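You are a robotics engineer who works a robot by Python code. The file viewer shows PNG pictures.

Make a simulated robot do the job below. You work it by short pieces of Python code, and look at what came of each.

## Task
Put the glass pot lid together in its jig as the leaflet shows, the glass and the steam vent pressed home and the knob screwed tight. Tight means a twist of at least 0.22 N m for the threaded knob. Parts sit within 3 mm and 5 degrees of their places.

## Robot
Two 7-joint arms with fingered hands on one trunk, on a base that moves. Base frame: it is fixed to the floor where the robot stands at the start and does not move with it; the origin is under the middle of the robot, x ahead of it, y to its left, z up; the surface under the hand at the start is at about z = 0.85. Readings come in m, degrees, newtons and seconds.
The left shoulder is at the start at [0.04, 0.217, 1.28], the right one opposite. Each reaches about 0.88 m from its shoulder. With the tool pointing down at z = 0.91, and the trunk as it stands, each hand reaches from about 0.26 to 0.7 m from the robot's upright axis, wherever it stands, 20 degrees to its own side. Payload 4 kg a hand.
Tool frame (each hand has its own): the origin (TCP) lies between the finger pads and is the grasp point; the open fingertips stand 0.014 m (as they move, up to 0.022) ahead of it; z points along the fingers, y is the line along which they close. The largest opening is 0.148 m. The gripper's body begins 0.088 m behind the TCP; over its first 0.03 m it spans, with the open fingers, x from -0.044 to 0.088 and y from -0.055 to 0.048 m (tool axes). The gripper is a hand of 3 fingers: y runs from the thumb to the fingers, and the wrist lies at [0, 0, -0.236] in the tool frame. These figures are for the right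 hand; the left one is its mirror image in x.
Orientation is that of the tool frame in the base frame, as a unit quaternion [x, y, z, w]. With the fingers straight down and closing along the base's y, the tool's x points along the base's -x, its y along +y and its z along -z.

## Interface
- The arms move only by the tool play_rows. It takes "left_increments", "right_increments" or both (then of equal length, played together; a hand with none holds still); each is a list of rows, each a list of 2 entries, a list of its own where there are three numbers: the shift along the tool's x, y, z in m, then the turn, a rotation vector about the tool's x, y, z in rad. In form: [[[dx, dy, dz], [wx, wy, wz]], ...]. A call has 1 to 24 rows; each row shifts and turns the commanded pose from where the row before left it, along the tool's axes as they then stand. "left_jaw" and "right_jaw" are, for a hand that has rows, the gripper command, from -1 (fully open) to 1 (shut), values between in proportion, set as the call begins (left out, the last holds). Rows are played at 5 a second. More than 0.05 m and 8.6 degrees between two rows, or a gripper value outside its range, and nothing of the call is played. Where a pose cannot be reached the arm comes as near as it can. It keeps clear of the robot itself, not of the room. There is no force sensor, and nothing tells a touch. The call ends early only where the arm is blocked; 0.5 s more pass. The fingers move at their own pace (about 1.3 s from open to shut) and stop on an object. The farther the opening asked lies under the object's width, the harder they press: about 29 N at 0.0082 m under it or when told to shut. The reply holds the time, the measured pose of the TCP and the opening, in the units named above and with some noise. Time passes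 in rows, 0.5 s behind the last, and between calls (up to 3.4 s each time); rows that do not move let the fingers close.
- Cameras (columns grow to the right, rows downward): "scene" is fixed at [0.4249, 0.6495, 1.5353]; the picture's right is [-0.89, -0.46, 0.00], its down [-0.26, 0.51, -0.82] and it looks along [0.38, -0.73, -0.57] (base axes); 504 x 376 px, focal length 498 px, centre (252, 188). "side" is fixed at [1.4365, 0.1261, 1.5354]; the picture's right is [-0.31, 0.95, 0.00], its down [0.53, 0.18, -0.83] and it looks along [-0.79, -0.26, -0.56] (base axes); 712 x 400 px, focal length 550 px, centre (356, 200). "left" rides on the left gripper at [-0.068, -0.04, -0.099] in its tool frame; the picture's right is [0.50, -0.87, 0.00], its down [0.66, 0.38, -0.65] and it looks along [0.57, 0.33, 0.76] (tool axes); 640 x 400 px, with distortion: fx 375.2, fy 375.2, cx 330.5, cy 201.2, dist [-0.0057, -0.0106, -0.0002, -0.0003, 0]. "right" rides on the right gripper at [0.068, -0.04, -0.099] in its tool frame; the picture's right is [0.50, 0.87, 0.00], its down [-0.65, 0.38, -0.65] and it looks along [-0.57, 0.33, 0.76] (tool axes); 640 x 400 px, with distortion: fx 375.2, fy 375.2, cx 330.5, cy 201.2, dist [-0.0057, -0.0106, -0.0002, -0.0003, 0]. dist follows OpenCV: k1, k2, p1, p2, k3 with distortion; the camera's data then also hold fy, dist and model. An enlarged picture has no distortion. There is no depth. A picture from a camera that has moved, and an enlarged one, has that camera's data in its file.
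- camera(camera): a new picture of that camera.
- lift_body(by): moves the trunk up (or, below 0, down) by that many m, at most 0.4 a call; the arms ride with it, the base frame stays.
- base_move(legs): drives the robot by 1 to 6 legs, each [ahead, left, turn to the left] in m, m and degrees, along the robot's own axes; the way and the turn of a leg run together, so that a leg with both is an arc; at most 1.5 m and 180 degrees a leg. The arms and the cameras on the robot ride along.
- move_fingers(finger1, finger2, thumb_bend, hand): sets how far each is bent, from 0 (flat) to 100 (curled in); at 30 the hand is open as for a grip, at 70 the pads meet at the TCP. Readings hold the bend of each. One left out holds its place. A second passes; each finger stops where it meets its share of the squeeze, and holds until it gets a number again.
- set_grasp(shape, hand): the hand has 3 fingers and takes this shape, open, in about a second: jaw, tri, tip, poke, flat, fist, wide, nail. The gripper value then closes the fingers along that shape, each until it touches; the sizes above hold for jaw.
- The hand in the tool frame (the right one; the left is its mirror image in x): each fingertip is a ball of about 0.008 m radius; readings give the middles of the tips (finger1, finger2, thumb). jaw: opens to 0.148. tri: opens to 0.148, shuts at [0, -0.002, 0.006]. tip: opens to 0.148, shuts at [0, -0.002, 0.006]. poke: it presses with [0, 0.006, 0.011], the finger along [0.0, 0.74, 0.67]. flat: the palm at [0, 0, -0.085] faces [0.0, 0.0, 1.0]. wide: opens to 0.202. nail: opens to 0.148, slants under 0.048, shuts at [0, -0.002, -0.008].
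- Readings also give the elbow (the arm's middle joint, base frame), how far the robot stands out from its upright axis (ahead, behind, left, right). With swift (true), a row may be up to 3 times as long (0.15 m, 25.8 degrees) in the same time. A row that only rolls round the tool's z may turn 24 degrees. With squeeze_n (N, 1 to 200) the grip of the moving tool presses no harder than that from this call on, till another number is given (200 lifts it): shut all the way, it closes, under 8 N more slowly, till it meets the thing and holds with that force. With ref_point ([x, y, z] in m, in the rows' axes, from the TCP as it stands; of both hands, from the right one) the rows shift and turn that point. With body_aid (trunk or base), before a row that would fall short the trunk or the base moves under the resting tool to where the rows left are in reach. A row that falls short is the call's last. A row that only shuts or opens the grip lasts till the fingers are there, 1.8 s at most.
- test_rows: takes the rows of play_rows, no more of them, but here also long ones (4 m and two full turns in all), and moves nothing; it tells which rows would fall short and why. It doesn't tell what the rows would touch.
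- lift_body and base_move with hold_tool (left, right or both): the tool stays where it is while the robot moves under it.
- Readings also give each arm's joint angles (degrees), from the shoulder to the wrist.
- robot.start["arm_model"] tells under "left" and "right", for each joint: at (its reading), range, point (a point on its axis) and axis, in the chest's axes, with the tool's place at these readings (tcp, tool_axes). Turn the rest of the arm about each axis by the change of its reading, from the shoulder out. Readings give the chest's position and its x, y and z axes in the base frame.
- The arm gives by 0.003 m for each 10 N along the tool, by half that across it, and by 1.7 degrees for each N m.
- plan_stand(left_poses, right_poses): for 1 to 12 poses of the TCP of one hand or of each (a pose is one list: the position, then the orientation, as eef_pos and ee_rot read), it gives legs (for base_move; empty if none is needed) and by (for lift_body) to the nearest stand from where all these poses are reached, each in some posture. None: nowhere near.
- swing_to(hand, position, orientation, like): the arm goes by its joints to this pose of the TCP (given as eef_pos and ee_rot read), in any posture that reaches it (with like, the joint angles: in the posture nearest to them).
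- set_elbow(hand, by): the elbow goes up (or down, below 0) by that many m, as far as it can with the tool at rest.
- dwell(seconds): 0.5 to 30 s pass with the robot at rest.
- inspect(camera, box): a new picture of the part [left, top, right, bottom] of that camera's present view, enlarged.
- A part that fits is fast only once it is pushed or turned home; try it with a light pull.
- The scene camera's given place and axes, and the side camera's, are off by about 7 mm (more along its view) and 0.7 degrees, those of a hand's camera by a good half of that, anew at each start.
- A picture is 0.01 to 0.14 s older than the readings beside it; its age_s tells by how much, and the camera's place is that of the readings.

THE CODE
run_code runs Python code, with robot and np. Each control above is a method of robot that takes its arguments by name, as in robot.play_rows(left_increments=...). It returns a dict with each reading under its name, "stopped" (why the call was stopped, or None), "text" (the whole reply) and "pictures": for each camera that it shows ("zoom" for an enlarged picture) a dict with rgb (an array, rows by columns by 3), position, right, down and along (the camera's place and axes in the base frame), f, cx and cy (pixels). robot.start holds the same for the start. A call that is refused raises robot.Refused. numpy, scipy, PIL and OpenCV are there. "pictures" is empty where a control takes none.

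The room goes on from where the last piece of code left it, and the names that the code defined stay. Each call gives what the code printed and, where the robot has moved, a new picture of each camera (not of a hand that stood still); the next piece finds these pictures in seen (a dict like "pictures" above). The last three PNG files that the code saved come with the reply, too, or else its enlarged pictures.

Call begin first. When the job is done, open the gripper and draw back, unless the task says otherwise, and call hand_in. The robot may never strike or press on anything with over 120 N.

Request:
begin()

```text
The code runs in /workdir/runs/start0.
clock: 0.0
left_eef_pos: [0.4523, 0.0265, 1.1707]
left_ee_rot: [0.0, 1.0, 0.0, 0.0]
left_opening: 0.1478
left_shape: jaw
left_bend: [30.0, 30.0, 30.0]
left_fingertips: [[-0.0703, 0.0409, 0.0061], [0.0707, 0.041, 0.0065], [-0.0001, -0.0813, 0.0065]]
left_joint angles: [106.8, 17.8, -88.8, 99.7, -111.2, 114.4, -45.2]
left_elbow: [0.382, 0.3039, 1.3834]
right_eef_pos: [0.4419, -0.3312, 1.1123]
right_ee_rot: [0.0, 1.0, 0.0, -0.001]
right_opening: 0.1482
right_shape: jaw
right_bend: [30.0, 30.0, 30.0]
right_fingertips: [[0.0709, 0.0403, 0.0057], [-0.0709, 0.0401, 0.006], [0.0001, -0.0821, 0.0054]]
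right_joint angles: [91.8, 61.0, -78.8, 111.4, -129.5, 126.7, 96.1]
right_elbow: [0.2445, -0.5223, 1.2908]
trunk travel left (down, up): [-0.45, 0.056]
robot x, y, heading: [-0.0038, -0.0035, -0.3]
stands out: [0.547, 0.276, 0.353, 0.595]
chest position: [0.0055, -0.0021, 1.2797]
chest axes: [[1.0, 0.0, -0.0045], [0.0, 1.0, 0.0014], [0.0045, -0.0014, 1.0]]
at 0 s; pictures: scene, right, left, side
```

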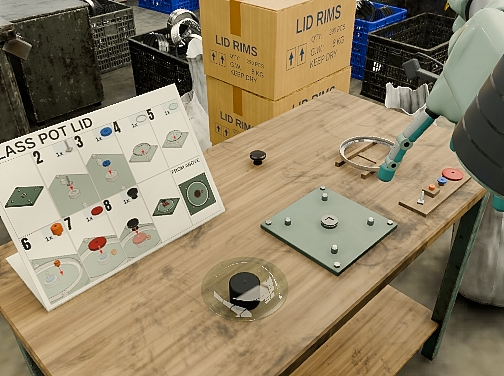

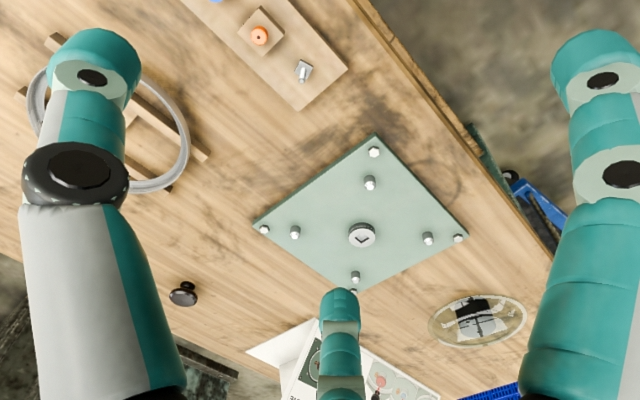

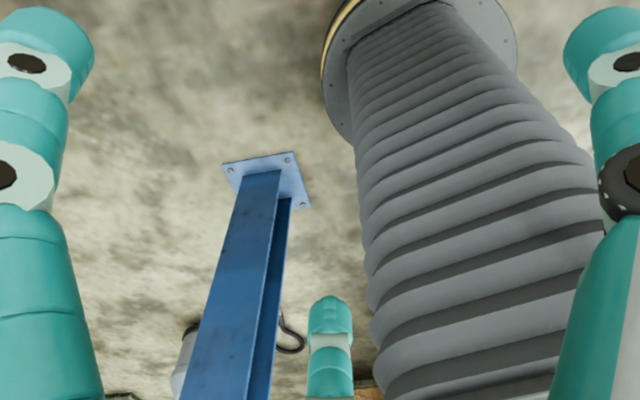

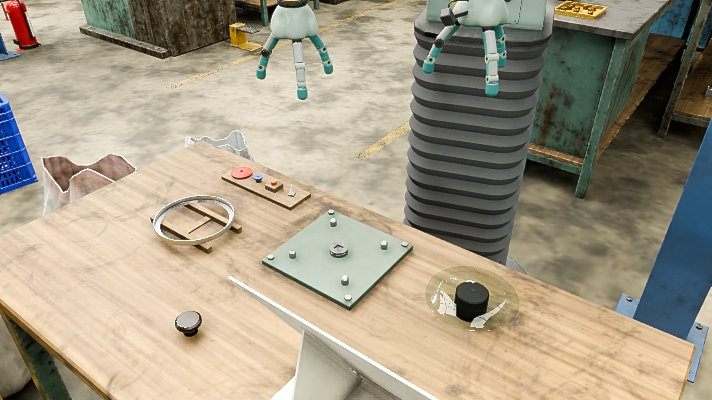

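```python
from PIL import Image
import json
def save(r,name):
    Image.fromarray(r['pictures']['zoom']['rgb']).save(name)
r=robot.inspect(camera='scene',box=[0,80,230,320]); save(r,'a.png'); print(r['text'])
r=robot.inspect(camera='scene',box=[0,110,120,230]); save(r,'b.png')
r=robot.inspect(camera='scene',box=[100,85,220,205]); save(r,'c.png')
print(robot.start.keys())
print(json.dumps(robot.start['arm_model']))
```

```text
1.57 times; it has an f, cx and cy of its own
dict_keys(['stopped', 'text', 'clock', 'left_eef_pos', 'left_ee_rot', 'left_opening', 'left_shape', 'left_bend', 'left_fingertips', 'left_joint angles', 'left_elbow', 'right_eef_pos', 'right_ee_rot', 'right_opening', 'right_shape', 'right_bend', 'right_fingertips', 'right_joint angles', 'right_elbow', 'trunk travel left (down, up)', 'robot x, y, heading', 'stands out', 'chest position', 'chest axes', 'pictures', 'arm_model'])
{"left": {"at": [106.76, 17.81, -88.76, 99.7, -111.2, 114.45, -45.24], "range": [[-66.0, 170.0], [-23.0, 147.0], [-147.0, 147.0], [2.0, 144.0], [-164.0, 164.0], [-164.0, 164.0], [-172.0, 172.0]], "point": [[0.0343, 0.1482, 0.0008], [0.0343, 0.2184, 0.0007], [0.134, 0.2519, 0.0312], [0.3754, 0.3016, 0.1056], [0.4153, 0.2179, 0.12], [0.4395, 0.0309, 0.132], [0.44, 0.0308, 0.077]], "axis": [[0.0, -1.0, 0.0014], [-0.2926, 0.0013, 0.9562], [-0.9104, -0.3062, -0.2782], [0.2989, -0.022, -0.954], [-0.1285, 0.9897, -0.0631], [0.6055, 0.6161, 0.5037], [-0.0079, 0.002, 1.0]], "slides": [false, false, false, false, false, false, false], "tcp": [0.4414, 0.0305, -0.1037], "tool_axes": [[-1.0, -0.0005, -0.0079], [-0.0005, 1.0, -0.002], [0.0079, -0.002, -1.0]]}, "right": {"at": [91.78, 60.98, -78.82, 111.37, -129.51, 126.67, 96.12], "range": [[-66.0, 170.0], [-23.0, 147.0], [-147.0, 147.0], [2.0,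 144.0], [-164.0, 164.0], [-164.0, 164.0], [-172.0, 172.0]], "point": [[0.0343, -0.1446, 0.0012], [0.0343, -0.2148, 0.0013], [0.0874, -0.3106, 0.0033], [0.2369, -0.5198, 0.0147], [0.3145, -0.4713, 0.0356], [0.4307, -0.3274, 0.0737], [0.4312, -0.3274, 0.0187]], "axis": [[0.0, -1.0, 0.0014], [0.0355, -0.0014, -0.9994], [0.4848, -0.8744, 0.0185], [-0.2043, -0.0927, 0.9745], [0.6153, 0.7621, 0.2015], [-0.0884, 0.8603, -0.502], [0.0078, -0.0013, -1.0]], "slides": [false, false, false, false, false, false, false], "tcp": [0.4326, -0.3277, -0.162], "tool_axes": [[-1.0, 0.0, -0.0078], [0.0, 1.0, -0.0013], [0.0078, -0.0013, -1.0]]}}
at 0 s; pictures: a.png, b.png, c.png
```

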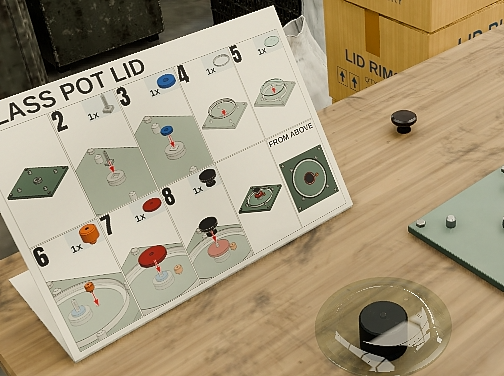

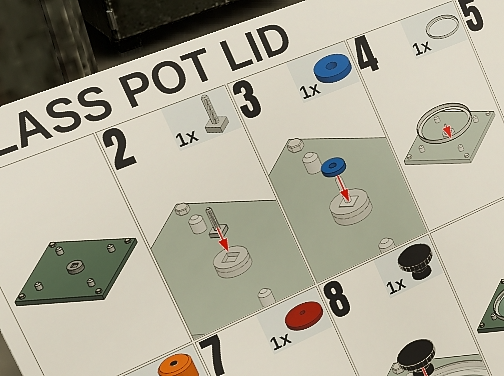

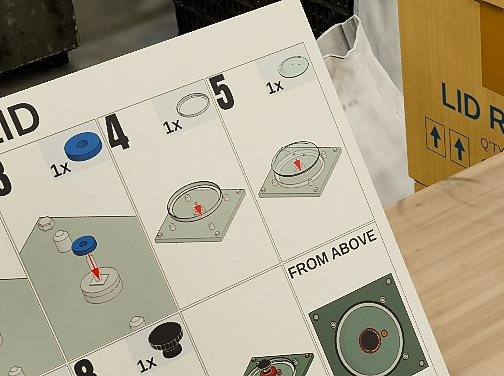

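```python
r=robot.inspect(camera='scene',box=[10,205,110,305]); save(r,'a.png'); print(r['text'])
r=robot.inspect(camera='scene',box=[85,175,185,275]); save(r,'b.png')
r=robot.inspect(camera='scene',box=[150,155,230,235]); save(r,'c.png')
```

```text
3.76 times; it has an f, cx and cy of its own
at 0 s; pictures: a.png, b.png, c.png
```

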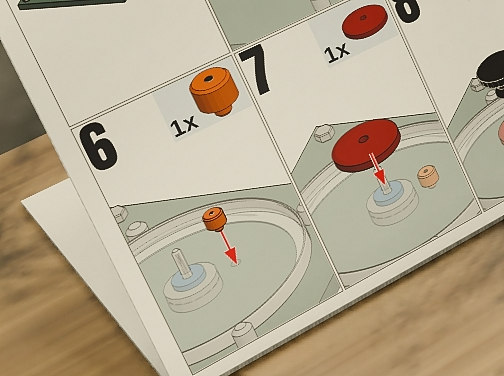

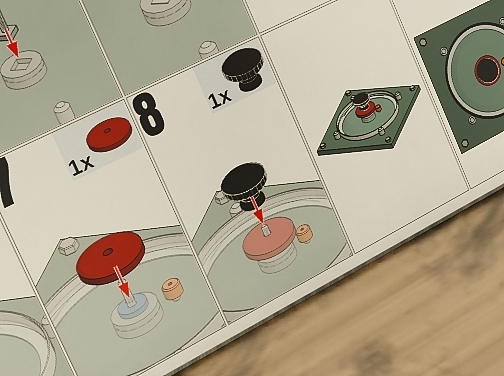

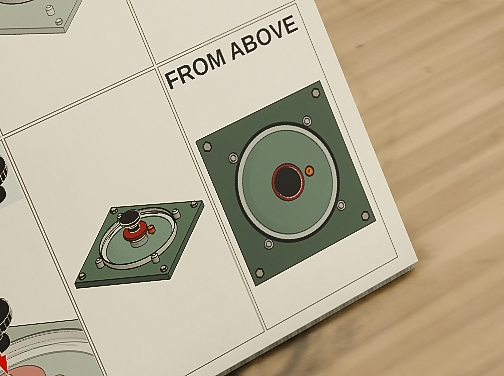

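```python
r=robot.inspect(camera='side',box=[210,150,330,220]); save(r,'a.png'); print(r['text'])
r=robot.inspect(camera='side',box=[250,200,430,315]); save(r,'b.png')
r=robot.inspect(camera='side',box=[410,255,540,340]); save(r,'c.png')
```

```text
5.71 times; it has an f, cx and cy of its own
at 0 s; pictures: a.png, b.png, c.png
```

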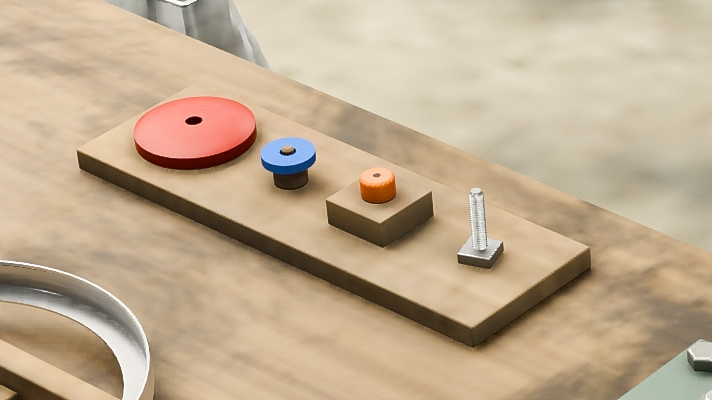

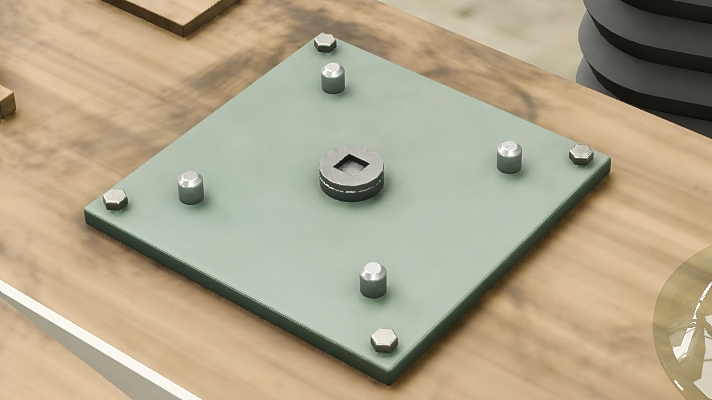

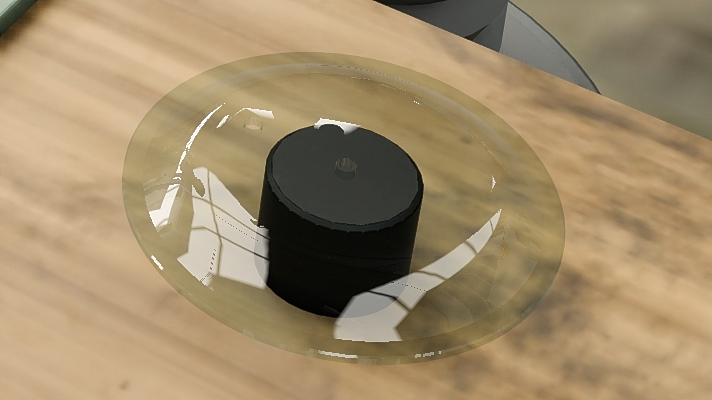

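```python
r=robot.inspect(camera='side',box=[135,185,255,260]); save(r,'a.png'); print(r['text'])
r=robot.inspect(camera='side',box=[150,295,230,350]); save(r,'b.png')
r=robot.inspect(camera='right',box=[190,0,350,110]); save(r,'c.png')
```

```text
5.33 times; it has an f, cx and cy of its own
at 0 s; pictures: a.png, b.png, c.png
```

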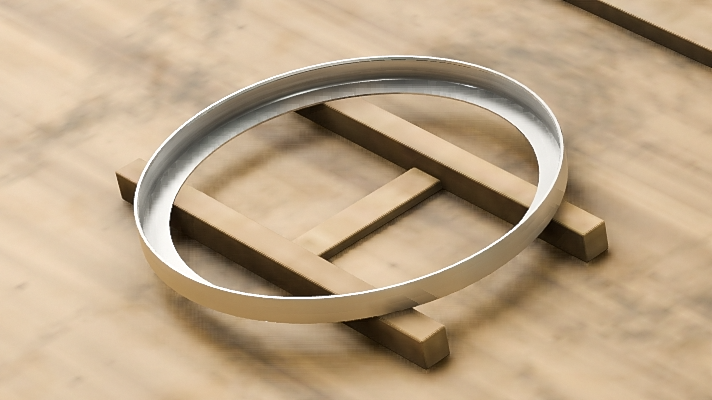

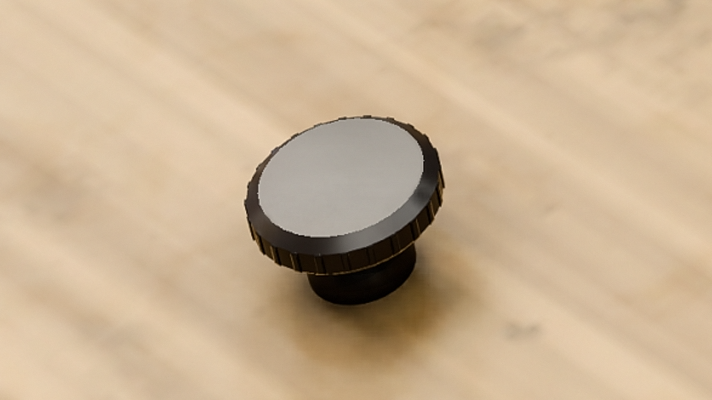

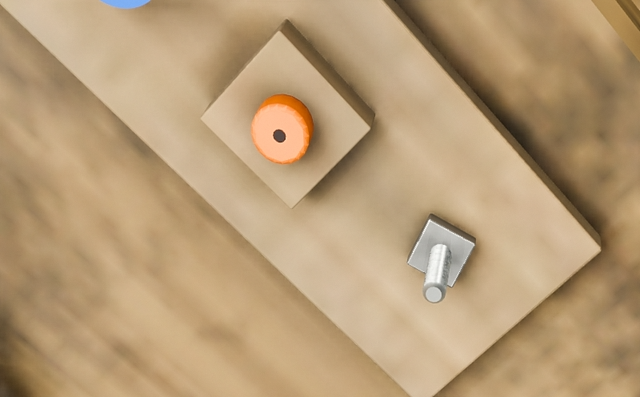

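```python
import cv2
from scipy.spatial.transform import Rotation as Rot
np.set_printoptions(precision=4,suppress=True,linewidth=160)
P0=robot.start['pictures']
for k,v in P0.items(): print(k,{a:(b if a!='rgb' else b.shape) for a,b in v.items()})
def ray(p,u,v):
    f=p['f']; fy=p.get('fy',f)
    if p.get('dist') is not None and np.any(np.array(p['dist'])!=0):
        K=np.array([[f,0,p['cx']],[0,fy,p['cy']],[0,0,1]])
        x,y=cv2.undistortPoints(np.array([[[u,v]]],float),K,np.array(p['dist'],float))[0,0]
    else:
        x=(u-p['cx'])/f; y=(v-p['cy'])/fy
    d=x*np.array(p['right'])+y*np.array(p['down'])+np.array(p['along'])
    return np.array(p['position']),d/np.linalg.norm(d)
def onz(p,u,v,z):
    o,d=ray(p,u,v); return o+d*(z-o[2])/d[2]
def tri(obs):
    A=np.zeros((3,3));b=np.zeros(3);rs=[]
    for p,u,v in obs:
        o,d=ray(p,u,v); M=np.eye(3)-np.outer(d,d); A+=M;b+=M@o; rs.append((o,M))
    X=np.linalg.solve(A,b)
    return X,[round(float(np.linalg.norm(M@(X-o))),4) for o,M in rs]
def proj(p,X):
    X=np.atleast_2d(X)-np.array(p['position'])
    c=np.stack([X@np.array(p['right']),X@np.array(p['down']),X@np.array(p['along'])],1)
    x=c[:,0]/c[:,2];y=c[:,1]/c[:,2]
    if p.get('dist') is not None:
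        k1,k2,p1,p2,k3=p['dist']; r2=x*x+y*y; s=1+k1*r2+k2*r2**2+k3*r2**3
        x,y=x*s+2*p1*x*y+p2*(r2+2*x*x), y*s+p1*(r2+2*y*y)+2*p2*x*y
    return np.stack([x*p['f']+p['cx'],y*p.get('fy',p['f'])+p['cy']],1)
sc,sd,rh=P0['scene'],P0['side'],P0['right']
print('jig post',tri([(sc,329.5,219.5),(sd,338.8,246.5),(rh,362,237)]))
print('knob top',tri([(sc,257.5,154),(sd,188.3,319),(rh,182,297)]))
print('vent',tri([(sc,432,186),(sd,273.7,181.5),(rh,259.7,36.5)]))
print('screw top',tri([(sc,421,191),(sd,291,184.5),(rh,298.6,80.5)]))
print('red',tri([(sc,453,173),(sd,241.5,171)]))
print('blue',tri([(sc,442,180),(sd,258,176.5)]))
print('glass',tri([(sc,245,281),(sd,473,286)]))
print('rim',tri([(sc,367,150),(sd,193.5,218)]))
for a,b in [((260,225),(411.8,245)),((337,274),(411.8,245)),]: pass
print('corner1',tri([(sd,262,260),(sc,323,185),(rh,251,224)]))
print('corner2',tri([(sd,330.5,208),(sc,397,223),(rh,375,134)]))
print('corner3',tri([(sd,412.5,245),(sc,337,272),(rh,469,236)]))
print('corner4',tri([(sd,350,305),(sc,260,224)]))
```

```text
scene {'position': array([0.4249, 0.6495, 1.5353]), 'right': array([-0.8884, -0.4592,  0.    ]), 'down': array([-0.2621,  0.507 , -0.8211]), 'along': array([ 0.377 , -0.7295, -0.5707]), 'f': 498.2, 'cx': 252.0, 'cy': 188.0, 'age_s': 0.093, 'rgb': (376, 504, 3)}
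right {'position': array([ 0.3727, -0.3708,  1.2123]), 'right': array([-0.5009,  0.8655,  0.0005]), 'down': array([0.6551, 0.3788, 0.6537]), 'along': array([ 0.5656,  0.3278, -0.7568]), 'f': 375.2, 'cx': 330.5, 'cy': 201.2, 'fy': 375.2, 'dist': array([-0.0057, -0.0106, -0.0002, -0.0003,  0.    ]), 'model': 'radial', 'age_s': 0.094, 'rgb': (400, 640, 3)}
left {'position': array([ 0.5202, -0.0122,  1.2712]), 'right': array([-0.4982, -0.8671, -0.0006]), 'down': array([-0.6549,  0.3757,  0.6557]), 'along': array([-0.5683,  0.3271, -0.7551]), 'f': 375.2, 'cx': 330.5, 'cy': 201.2, 'fy': 375.2, 'dist': array([-0.0057, -0.0106, -0.0002, -0.0003,  0.    ]), 'model': 'radial', 'age_s': 0.082, 'rgb': (400, 640, 3)}
side {'position': array([1.4365, 0.1261, 1.5354]), 'right': array([-0.3118,  0.9502,  0.    ]), 'down': array([ 0.5343,  0.1753, -0.8269]), 'along': array([-0.7857, -0.2578, -0.5623]), 'f': 549.5, 'cx': 356.0, 'cy': 200.0, 'age_s': 0.08, 'rgb': (400, 712, 3)}
jig post (array([ 0.6616, -0.1612,  0.8723]), [0.0052, 0.0056, 0.0046])
knob top (array([ 0.9177, -0.329 ,  0.8727]), [0.0066, 0.0044, 0.0073])
vent (array([ 0.4934, -0.3764,  0.8781]), [0.0078, 0.0071, 0.0051])
screw top (array([ 0.5084, -0.3292,  0.8882]), [0.0072, 0.0064, 0.0037])
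red (array([ 0.4587, -0.4829,  0.8641]), [0.0057, 0.0057])
blue (array([ 0.4768, -0.4301,  0.8695]), [0.0057, 0.0057])
glass (array([0.7254, 0.0984, 0.8973]), [0.0023, 0.0023])
rim (array([ 0.674 , -0.4766,  0.8756]), [0.0047, 0.0047])
corner1 (array([ 0.727 , -0.2931,  0.858 ]), [0.0069, 0.008, 0.0056])
corner2 (array([ 0.5317, -0.2281,  0.8616]), [0.0056, 0.0058, 0.0041])
corner3 (array([ 0.5976, -0.031 ,  0.8607]), [0.0063, 0.0048, 0.0049])
corner4 (array([ 0.7943, -0.0976,  0.8588]), [0.0035, 0.0035])
at 0 s; pictures: none, as the robot has not moved
```

```python
for uv in [(200,140),(300,184),(410,230),(550,286),(694,344)]:
    print(uv,onz(sd,*uv,0.85))
for uv in [(490,190),(400,272),(290,372),(337,89),(200,148)]:
    print(uv,onz(sc,*uv,0.85))
print('leaflet', onz(sc,48,310,0.85),onz(sc,225,210,0.85),onz(sc,6,258,0.85))
q=[0,1,0,0]
pts={'jig':[0.662,-0.161,0.89],'screw':[0.508,-0.329,0.88],'red':[0.459,-0.483,0.87],'rim':[0.674,-0.477,0.87],'glass':[0.725,0.098,0.89],'knob':[0.918,-0.329,0.87]}
for ks in [['jig','screw','red'],['jig','screw','red','rim'],['jig','screw','red','rim','glass'],['jig','knob'],list(pts)]:
    r=robot.plan_stand(right_poses=[pts[k]+q for k in ks]); print(ks,r['text'])
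```

```text
(200, 140) [ 0.3394 -0.6678  0.85  ]
(300, 184) [ 0.4566 -0.332   0.85  ]
(410, 230) [ 0.5483 -0.0486  0.85  ]
(550, 286) [0.6318 0.2302 0.85  ]
(694, 344) [0.6996 0.4539 0.85  ]
(490, 190) [ 0.367  -0.4809  0.85  ]
(400, 272) [ 0.4915 -0.1047  0.85  ]
(290, 372) [0.5915 0.1968 0.85  ]
(337, 89) [ 0.8916 -0.8784  0.85  ]
(200, 148) [ 1.0912 -0.3311  0.85  ]
leaflet [1.0257 0.2789 0.85  ] [ 0.8919 -0.1208  0.85  ] [1.2029 0.2185 0.85  ]
['jig', 'screw', 'red'] legs: [[0.15, 0.0, 0.0]]
by: 0.0
['jig', 'screw', 'red', 'rim'] legs: [[0.225, 0.0, 0.0]]
by: 0.0
['jig', 'screw', 'red', 'rim', 'glass'] legs: [[0.3, 0.075, 0.0]]
by: 0.0
['jig', 'knob'] legs: [[0.225, -0.15, 0.0], [0.0, 0.0, 60.0]]
by: 0.0
['jig', 'screw', 'red', 'rim', 'glass', 'knob'] legs: [[0.225, 0.0, 0.0], [0.0, 0.0, 30.0]]
by: 0.0
at 0 s; pictures: scene, side
```

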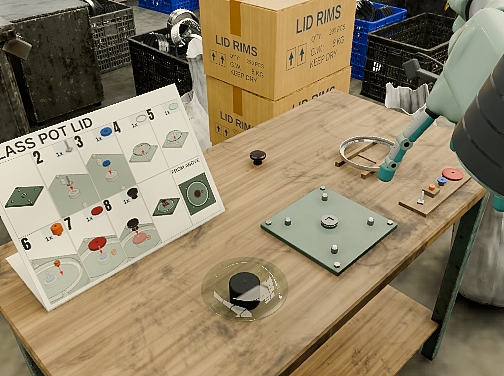

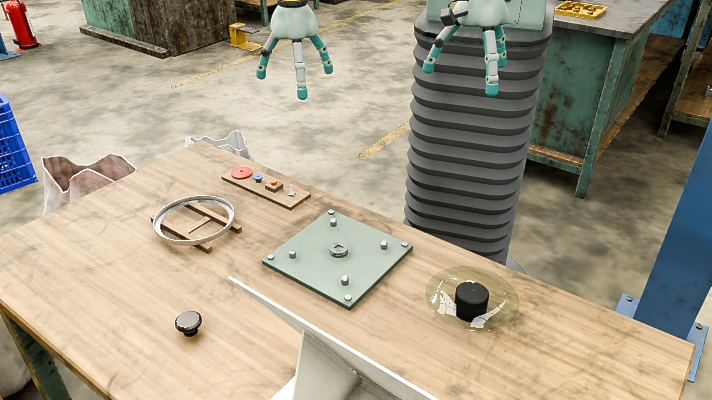

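```python
def topdown(p,z,x0,x1,y0,y1,res):
    # image: up = +x, left = +y
    xs=np.arange(x1,x0,-res); ys=np.arange(y1,y0,-res)
    X,Y=np.meshgrid(xs,ys,indexing='ij')
    uv=proj(p,np.stack([X.ravel(),Y.ravel(),np.full(X.size,z)],1)).astype(np.float32)
    return cv2.remap(p['rgb'],uv[:,0].reshape(X.shape),uv[:,1].reshape(X.shape),cv2.INTER_LINEAR)
def grid(im,x1,y1,res,step):
    im=im.copy(); H,W=im.shape[:2]
    for x in np.arange(np.floor(x1/step)*step,x1-H*res,-step):
        v=int(round((x1-x)/res)); cv2.line(im,(0,v),(W,v),(0,0,255),1); cv2.putText(im,'%.2f'%x,(2,v-2),0,0.35,(255,0,0),1)
    for y in np.arange(np.floor(y1/step)*step,y1-W*res,-step):
        u=int(round((y1-y)/res)); cv2.line(im,(u,0),(u,H),(0,0,255),1); cv2.putText(im,'%.2f'%y,(u+2,10),0,0.35,(255,0,0),1)
    return im
Image.fromarray(grid(topdown(sd,0.85,0.2,1.3,-0.9,0.6,0.002),1.3,0.6,0.002,0.1)).save('a.png')
Image.fromarray(grid(topdown(sc,0.85,0.2,1.3,-0.9,0.6,0.002),1.3,0.6,0.002,0.1)).save('b.png')
print('pillar',onz(sd,625,295,0),onz(sd,695,382,0),onz(sd,660,335,0), onz(P0['left'],265,180,0))
print('sack',onz(sc,480,300,0))
print('leg',onz(sc,430,358,0))
```

```text
pillar [-0.4052  0.6435  0.    ] [-0.0345  0.8357  0.    ] [-0.2222  0.7498 -0.    ] [-0.1929  0.7217  0.    ]
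sack [ 0.245  -1.0289  0.    ]
leg [ 0.371  -0.6507  0.    ]
at 0 s; pictures: a.png, b.png
```

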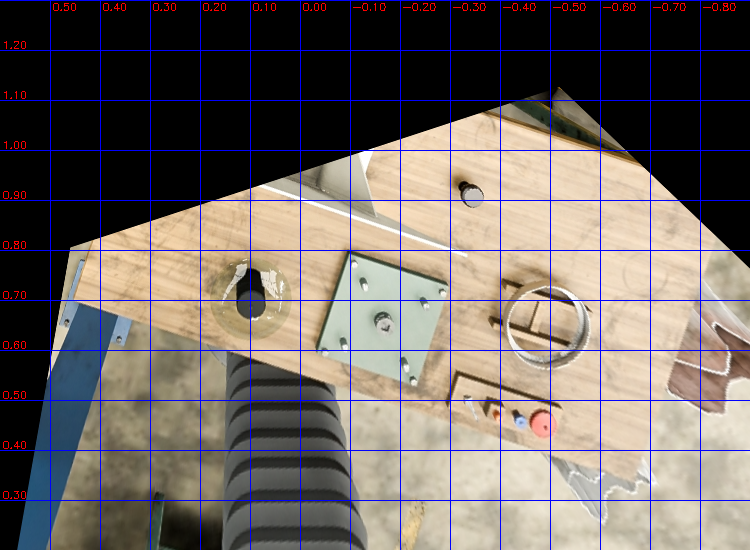

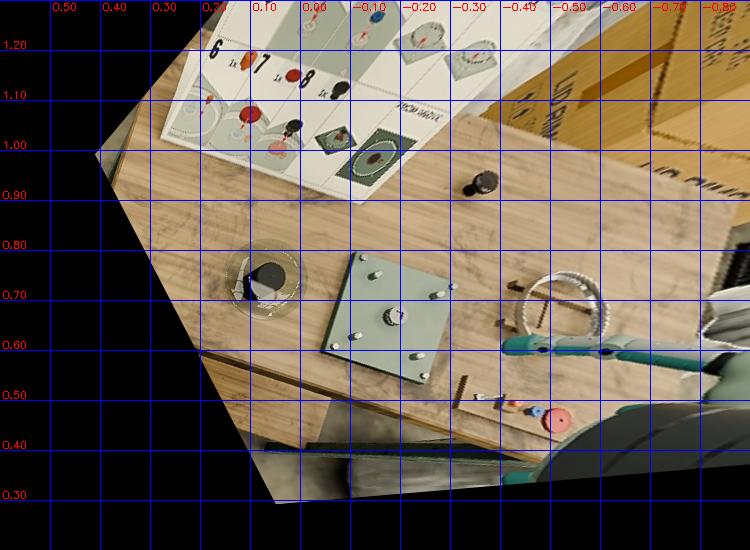

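```python
import time,datetime
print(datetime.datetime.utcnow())
r=robot.base_move(legs=[[0.18,-0.02,0]]); print(r['text'])
r=robot.camera(camera='right'); print(r.keys(), r['text'])
for i in range(5):
    r=robot.camera(camera='right'); p=r['pictures']['right']; print(p['position'],p['along'],p['right'])
for i in range(4):
    r=robot.dwell(seconds=0.5); print(r['right_eef_pos'],r['right_ee_rot'],r['robot x, y, heading'])
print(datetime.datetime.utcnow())
```

```text
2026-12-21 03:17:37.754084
clock: 2.6
left_eef_pos: [0.6293, 0.0082, 1.1716]
left_ee_rot: [-0.001, 1.0, 0.001, 0.0]
left_opening: 0.1478
left_shape: jaw
left_bend: [30.0, 30.0, 30.0]
left_fingertips: [[-0.0703, 0.0409, 0.0061], [0.0707, 0.041, 0.0065], [-0.0001, -0.0813, 0.0065]]
left_joint angles: [106.8, 17.8, -88.7, 99.9, -111.2, 114.5, -45.1]
left_elbow: [0.5614, 0.2802, 1.3843]
right_eef_pos: [0.6219, -0.3502, 1.1119]
right_ee_rot: [0.0, 1.0, 0.0, -0.001]
right_opening: 0.1482
right_shape: jaw
right_bend: [30.0, 30.0, 30.0]
right_fingertips: [[0.0709, 0.0403, 0.0057], [-0.0709, 0.0401, 0.006], [0.0001, -0.0821, 0.0054]]
right_joint angles: [91.8, 61.0, -78.8, 111.4, -129.4, 126.7, 96.1]
right_elbow: [0.4234, -0.5409, 1.2914]
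trunk travel left (down, up): [-0.45, 0.056]
robot x, y, heading: [0.1805, -0.0217, -0.0]
stands out: [0.545, 0.276, 0.353, 0.595]
chest position: [0.1857, -0.0219, 1.2792]
chest axes: [[1.0, 0.0011, -0.0038], [-0.0011, 1.0, 0.0014], [0.0038, -0.0014, 1.0]]
dict_keys(['stopped', 'text', 'taken', 'pictures']) taken
[ 0.5524 -0.3899  1.2101] [ 0.5658  0.33   -0.7556] [-0.5016  0.8651  0.0022]
[ 0.5524 -0.3899  1.2101] [ 0.5658  0.33   -0.7556] [-0.5016  0.8651  0.0022]
[ 0.5524 -0.3899  1.2101] [ 0.5658  0.33   -0.7556] [-0.5016  0.8651  0.0022]
[ 0.5524 -0.3899  1.2101] [ 0.5658  0.33   -0.7556] [-0.5016  0.8651  0.0022]
[ 0.5524 -0.3899  1.2101] [ 0.5658  0.33   -0.7556] [-0.5016  0.8651  0.0022]
[0.6227, -0.3499, 1.1123] [0.0, 1.0, 0.0, -0.001] [0.1805, -0.0217, -0.0]
[0.6225, -0.3501, 1.1124] [0.0, 1.0, 0.0, -0.001] [0.1805, -0.0217, -0.0]
[0.6224, -0.35, 1.1125] [0.0, 1.0, 0.0, -0.001] [0.1805, -0.0217, -0.0]
[0.6224, -0.3499, 1.1125] [0.0, 1.0, 0.0, -0.001] [0.1805, -0.0217, -0.0]
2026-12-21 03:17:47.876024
at 5 s; pictures: scene, right, left, side
```

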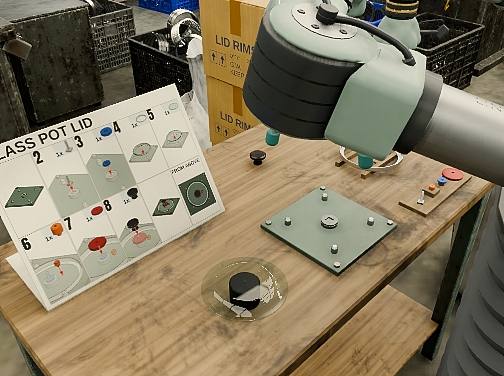

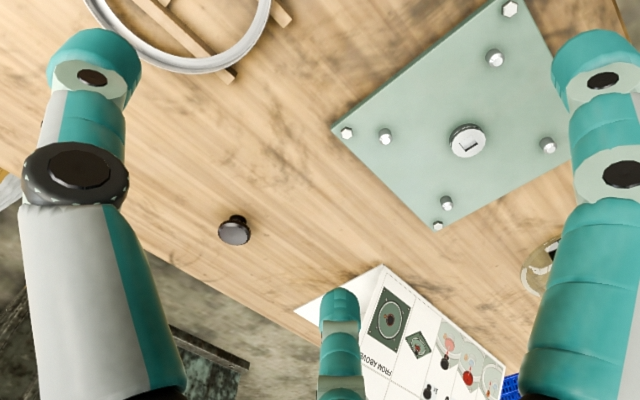

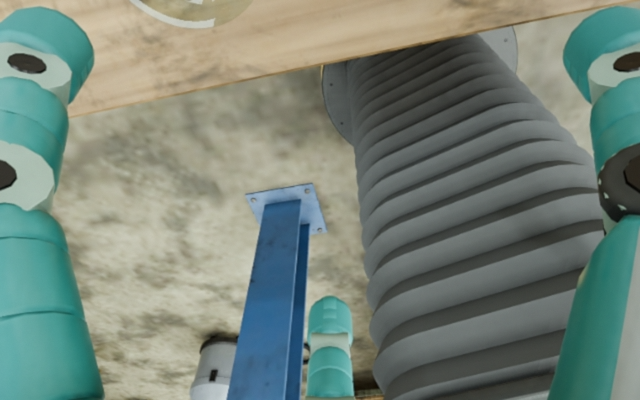

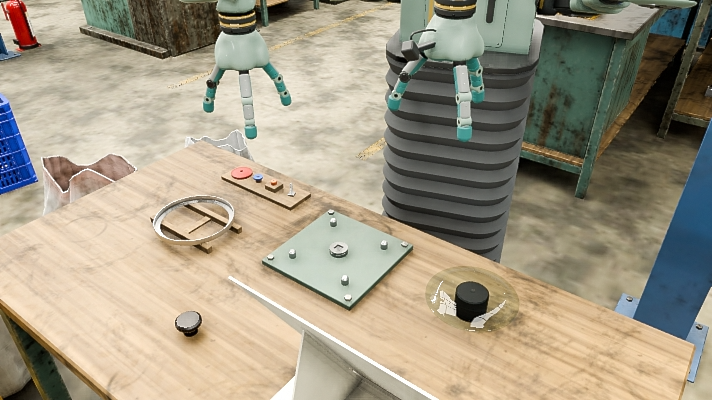

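```python
ST={}
def upd(r):
    global LAST
    if 'right_eef_pos' in r: LAST=r
    return r
def pose(h,r=None):
    r=r or LAST
    return np.array(r[h+'_eef_pos']),Rot.from_quat(r[h+'_ee_rot'])
def camR(p): return np.stack([p['right'],p['down'],p['along']],1)
for i in range(4):
    r=upd(robot.dwell(seconds=0.5)); t,R=pose('right')
    p=robot.camera(camera='right')['pictures']['right']
    print(R.inv().apply(p['position']-t), (R.as_matrix().T@camR(p)).T.ravel())
    p=robot.inspect(camera='right',box=[300,100,460,200])['pictures']['zoom']
    print({a:b for a,b in p.items() if a!='rgb'})
p=seen['right']; print(R.inv().apply(p['position']-t), (R.as_matrix().T@camR(p)).T.ravel())
t,R=pose('right',robot.start);p=P0['right']; print(R.inv().apply(p['position']-t), (R.as_matrix().T@camR(p)).T.ravel())
```

```text
[ 0.0689 -0.0388 -0.0986] [ 0.5002  0.8659 -0.002  -0.6554  0.377  -0.6545 -0.5659  0.3287  0.7561]
{'position': array([ 0.5537, -0.3888,  1.2112]), 'right': array([-0.5002,  0.8659,  0.003 ]), 'down': array([0.6567, 0.377 , 0.6532]), 'along': array([ 0.5644,  0.3287, -0.7572]), 'f': 1486.8, 'cx': 123.3, 'cy': 401.3, 'age_s': 0.1}
[ 0.0689 -0.0388 -0.0986] [ 0.5002  0.866  -0.002  -0.6554  0.377  -0.6545 -0.5659  0.3287  0.7561]
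{'position': array([ 0.5537, -0.3888,  1.2112]), 'right': array([-0.5002,  0.866 ,  0.003 ]), 'down': array([0.6567, 0.377 , 0.6532]), 'along': array([ 0.5644,  0.3287, -0.7572]), 'f': 1486.8, 'cx': 123.3, 'cy': 401.3, 'age_s': 0.109}
[ 0.0689 -0.0388 -0.0986] [ 0.5002  0.866  -0.002  -0.6554  0.377  -0.6545 -0.5659  0.3287  0.7561]
{'position': array([ 0.5537, -0.3888,  1.2112]), 'right': array([-0.5002,  0.866 ,  0.003 ]), 'down': array([0.6567, 0.377 , 0.6532]), 'along': array([ 0.5644,  0.3287, -0.7572]), 'f': 1486.8, 'cx': 123.3, 'cy': 401.3, 'age_s': 0.084}
[ 0.0689 -0.0388 -0.0986] [ 0.5002  0.866  -0.002  -0.6554  0.377  -0.6545 -0.5659  0.3287  0.7561]
{'position': array([ 0.5537, -0.3888,  1.2112]), 'right': array([-0.5002,  0.866 ,  0.003 ]), 'down': array([0.6567, 0.377 , 0.6532]), 'along': array([ 0.5644,  0.3287, -0.7572]), 'f': 1486.8, 'cx': 123.3, 'cy': 401.3, 'age_s': 0.092}
[ 0.0689 -0.0388 -0.0986] [ 0.5002  0.8659 -0.002  -0.6553  0.377  -0.6545 -0.5659  0.3287  0.7561]
[ 0.0694 -0.0396 -0.0999] [ 0.5009  0.8655  0.0005 -0.6538  0.3788 -0.655  -0.5671  0.3278  0.7557]
at 7 s; pictures: scene, side, 037_zoom.png, 040_zoom.png, 043_zoom.png
```

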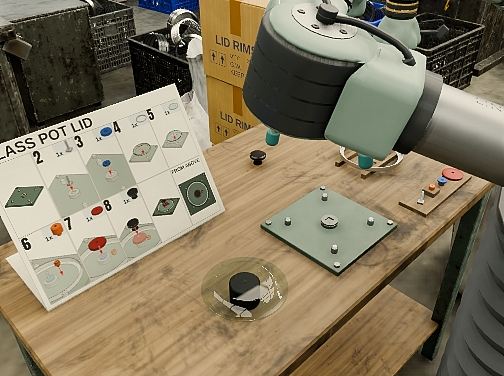

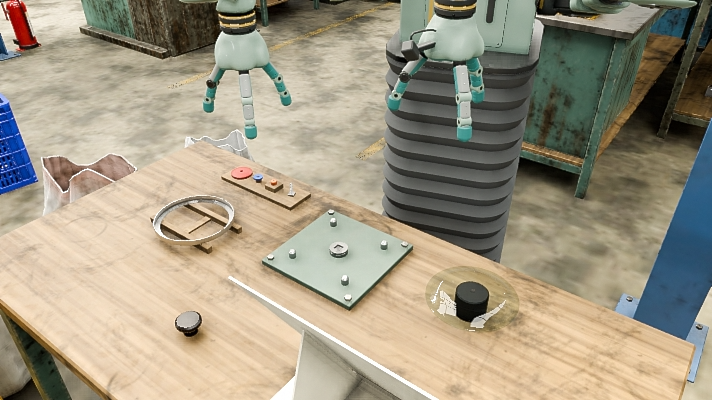

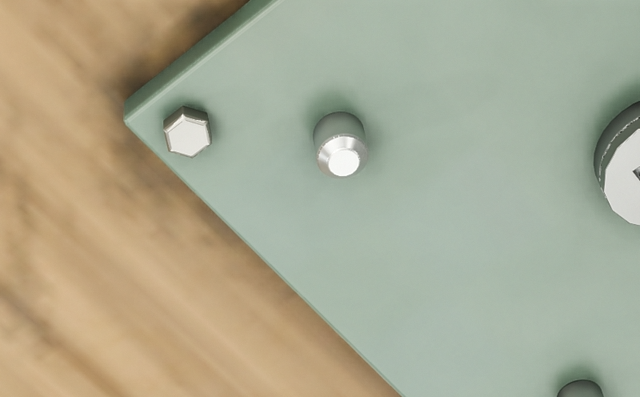

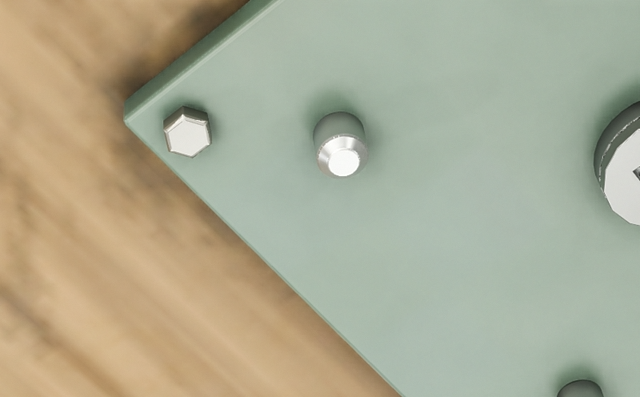

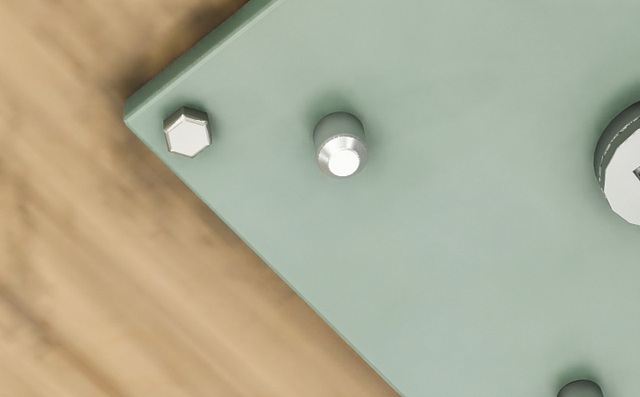

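```python
R0=Rot.from_quat([0,1,0,0])
def RY(yaw): return Rot.from_euler('z',yaw,degrees=True)*R0
def yaw_of(R):
    m=(R*R0.inv()).as_matrix(); return np.degrees(np.arctan2(m[1,0],m[0,0]))
def tilt_of(R):
    z=R.apply([0,0,1]); return np.degrees(z[:2])
CMD={}
def sync(h):
    CMD[h]=pose(h)
CMD['right']=(pose('right')[0],R0); CMD['left']=(pose('left')[0],R0)
def mkrows(t0,Ra,t1,Rb,v=0.03,w=7.5,rv=None,ease=True):
    if rv is None: rv=(Rb*Ra.inv()).as_rotvec()
    n=max(1,int(np.ceil(max(np.linalg.norm(t1-t0)/v,np.degrees(np.linalg.norm(rv))/w))))
    ss=list(np.arange(1,n+1)/n)
    if ease and n>=3:
        ss=[0.4/n]+ss[:-1]+[1-0.4/n,1]
    rows=[];tp,Rp=t0,Ra
    for s in ss:
        t=t0+(t1-t0)*s; R=Rot.from_rotvec(rv*s)*Ra
        rows.append([Rp.inv().apply(t-tp).tolist(),(Rp.inv()*R).as_rotvec().tolist()]); tp,Rp=t,R
    return rows
def play(h,rows,**kw):
    r=None
    for i in range(0,len(rows),24):
        ch=rows[i:i+24]
        r=upd(robot.play_rows(**{h+'_increments':ch},**kw))
        t,R=CMD[h]
        for d,w in ch:
            t=t+R.apply(d); R=R*Rot.from_rotvec(w)
        CMD[h]=(t,R)
        if r['stopped']:
            print('STOPPED',r['stopped']); sync(h); raise RuntimeError('stopped: '+str(r['stopped'])+'\n'+r['text'])
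    return r
def move(h,t=None,R=None,d=None,dyaw=None,v=0.03,w=7.5,jaw=None,sq=None,test=False,**kw):
    t0,Ra=CMD[h]; rv=None
    t1=t0.copy() if t is None else np.array(t,float)
    if d is not None: t1=t1+np.array(d,float)
    if R is None: Rb=Ra
    elif isinstance(R,Rot): Rb=R
    else: Rb=RY(R)
    if dyaw is not None: rv=np.array([0,0,np.radians(dyaw)])
    rows=mkrows(t0,Ra,t1,Rb,v,w,rv)
    if test:
        rows=mkrows(t0,Ra,t1,Rb,0.05,20,rv,False)
        return robot.test_rows(**{h+'_increments':rows[:24]})['text']
    if jaw is not None: kw[h+'_jaw']=jaw
    if sq is not None: kw['squeeze_n']=sq
    return play(h,rows,**kw)
def grip(h,jaw,sq=None,n=1):
    kw={h+'_jaw':jaw}
    if sq is not None: kw['squeeze_n']=sq
    return play(h,[[[0,0,0],[0,0,0]]]*n,**kw)
def st(h='right'):
    t,R=pose(h); tc,Rc=CMD[h]
    print(h,'pos',t,'yaw %.1f'%yaw_of(R),'tilt',tilt_of(R).round(2),'meas-cmd mm',((t-tc)*1000).round(1),'rot',np.degrees((R*Rc.inv()).as_rotvec()).round(2),'open',LAST[h+'_opening'],'J',LAST[h+'_joint angles'],'clk',LAST['clock'])
print(move('left',[0.56,0.22,1.12],test=True))
r=move('left',[0.56,0.22,1.12]); st('left'); print(r['text']); print(r['pictures'].keys())
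```

```text
every row is in reach
left fingertips at the last pose, as now bent (base frame): [[0.629, 0.262, 1.115], [0.487, 0.262, 1.115], [0.558, 0.139, 1.115]]
left pos [0.558  0.2218 1.122 ] yaw 0.1 tilt [-0.    0.11] meas-cmd mm [-2.   1.8  2. ] rot [0.11 0.   0.11] open 0.1478 J [106.1, 54.9, -93.5, 128.2, -113.6, 112.3, -53.5] clk 9.9
clock: 9.9
left_eef_pos: [0.558, 0.2218, 1.122]
left_ee_rot: [-0.001, 1.0, 0.001, 0.0]
left_opening: 0.1478
left_shape: jaw
left_bend: [30.0, 30.0, 30.0]
left_fingertips: [[-0.0703, 0.0409, 0.0061], [0.0707, 0.041, 0.0065], [-0.0001, -0.0813, 0.0065]]
left_joint angles: [106.1, 54.9, -93.5, 128.2, -113.6, 112.3, -53.5]
left_elbow: [0.4463, 0.4798, 1.3443]
right_eef_pos: [0.6221, -0.3485, 1.112]
right_ee_rot: [0.0, 1.0, 0.0, -0.001]
right_opening: 0.1482
right_shape: jaw
right_bend: [30.0, 30.0, 30.0]
right_fingertips: [[0.0709, 0.0403, 0.0057], [-0.0709, 0.0401, 0.006], [0.0001, -0.0821, 0.0054]]
right_joint angles: [91.7, 61.0, -78.8, 111.1, -129.4, 126.6, 95.9]
right_elbow: [0.4213, -0.5423, 1.2909]
left joints allow a turn about the tool's z of: [120.0, -250.0]
trunk travel left (down, up): [-0.45, 0.056]
robot x, y, heading: [0.1805, -0.0217, -0.0]
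stands out: [0.525, 0.276, 0.563, 0.594]
chest position: [0.1839, -0.0198, 1.2802]
chest axes: [[1.0, 0.0012, -0.0039], [-0.0012, 1.0, 0.0002], [0.0039, -0.0002, 1.0]]
dict_keys([])
at 10 s; pictures: scene, left, side
```

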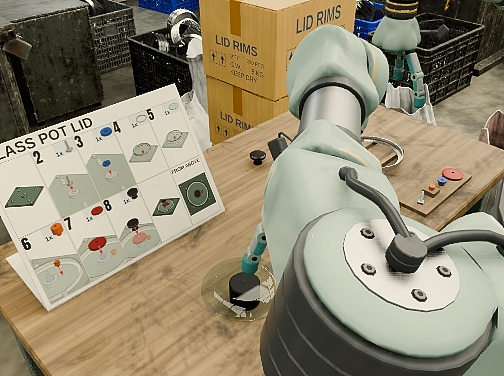

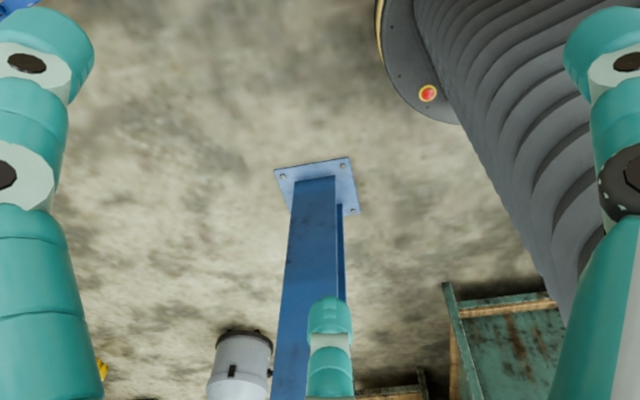

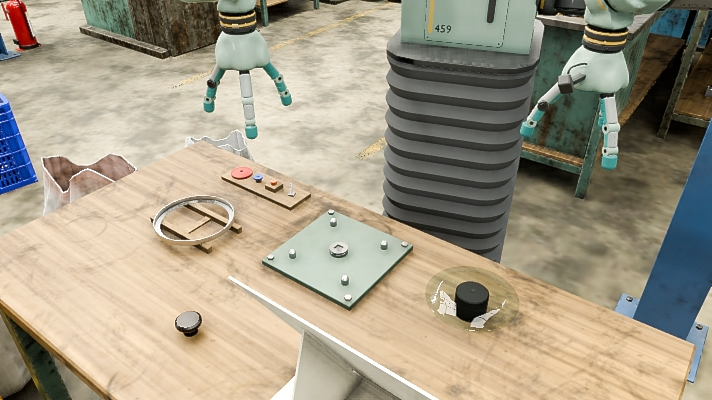

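```python
TCAM={'right':np.array([0.068,-0.04,-0.099]),'left':np.array([-0.068,-0.04,-0.099])}
def zoomat(cam,X,half=53,pic=None):
    pic=pic or robot.camera(camera=cam)['pictures'][cam]
    u,v=proj(pic,X)[0]; H,W=pic['rgb'].shape[:2]
    hh=half*H/W
    if not(0<u<W and 0<v<H): return None
    u=min(max(u,half),W-half); v=min(max(v,hh),H-hh)
    return robot.inspect(camera=cam,box=[int(round(u-half)),int(round(v-hh)),int(round(u+half)),int(round(v+hh))])['pictures']['zoom']
def shot(cam): return robot.camera(camera=cam)['pictures'][cam]
def S(im,name):
    if isinstance(im,dict): im=im['rgb']
    Image.fromarray(im).save(name)
F={}
for n,uv in zip(['p0','p1','p2','p3'],[(333,220),(384,242),(345,277),(292,252)]): F[n]=onz(sd,*uv,0.875)
for n,uv in zip(['b0','b1','b2','b3'],[(331,211.5),(404,243.5),(348,296),(271,256.5)]): F[n]=onz(sd,*uv,0.864)
F['c']=onz(sd,338.8,246.5,0.872)
print(F)
JIG=F['c'].copy()
def viewpose(yaw,h,off,C=None):
    C=JIG if C is None else C
    R=RY(yaw); a=R.apply([-0.566,0.329,0]); a/=np.linalg.norm(a)
    return C-a*off+np.array([0,0,h]),R
t,R=viewpose(0,0.10,0.05)
print(move('right',t,R,test=True))
move('right',t,R); upd(robot.dwell(seconds=0.5)); st()
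p=shot('right'); z=zoomat('right',JIG,pic=p); S(z,'a.png')
z=zoomat('right',F['p3'],pic=p); S(z,'b.png')
z=zoomat('right',F['b2'],pic=p); S(z,'c.png')
print(LAST['text'])
```

```text
{'p0': array([ 0.5968, -0.1985,  0.875 ]), 'p1': array([ 0.6333, -0.0808,  0.875 ]), 'p2': array([ 0.7504, -0.1195,  0.875 ]), 'p3': array([ 0.716 , -0.2367,  0.875 ]), 'b0': array([ 0.5558, -0.2184,  0.864 ]), 'b1': array([ 0.6123, -0.046 ,  0.864 ]), 'b2': array([ 0.7831, -0.1028,  0.864 ]), 'b3': array([ 0.7286, -0.275 ,  0.864 ]), 'c': array([ 0.6698, -0.16  ,  0.872 ])}
every row is in reach
right fingertips at the last pose, as now bent (base frame): [[0.554, -0.143, 0.967], [0.696, -0.142, 0.967], [0.625, -0.266, 0.967]]
right pos [ 0.6252 -0.1853  0.9748] yaw 0.0 tilt [-0.11  0.  ] meas-cmd mm [-1.4 -0.1  2.8] rot [0.   0.11 0.  ] open 0.1482 J [72.7, 38.8, -79.5, 113.3, -141.4, 116.2, 124.0] clk 13.8
clock: 13.8
left_eef_pos: [0.5587, 0.2225, 1.1218]
left_ee_rot: [-0.001, 1.0, 0.0, 0.0]
left_opening: 0.1478
left_shape: jaw
left_bend: [30.0, 30.0, 30.0]
left_fingertips: [[-0.0703, 0.0409, 0.0061], [0.0707, 0.041, 0.0065], [-0.0001, -0.0813, 0.0065]]
left_joint angles: [106.1, 54.9, -93.5, 128.2, -113.5, 112.3, -53.4]
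left_elbow: [0.4463, 0.4798, 1.3443]
right_eef_pos: [0.6252, -0.1853, 0.9748]
right_ee_rot: [0.0, 1.0, 0.0, -0.001]
right_opening: 0.1482
right_shape: jaw
right_bend: [30.0, 30.0, 30.0]
right_fingertips: [[0.0709, 0.0403, 0.0057], [-0.0709, 0.0401, 0.006], [0.0001, -0.0821, 0.0054]]
right_joint angles: [72.7, 38.8, -79.5, 113.3, -141.4, 116.2, 124.0]
right_elbow: [0.5096, -0.4412, 1.1946]
trunk travel left (down, up): [-0.45, 0.056]
robot x, y, heading: [0.1805, -0.0217, -0.0]
stands out: [0.529, 0.276, 0.564, 0.49]
chest position: [0.1853, -0.0188, 1.2796]
chest axes: [[1.0, 0.0011, -0.0042], [-0.0011, 1.0, -0.0004], [0.0042, 0.0004, 1.0]]
at 14 s; pictures: scene, right, side, a.png, b.png, c.png
```

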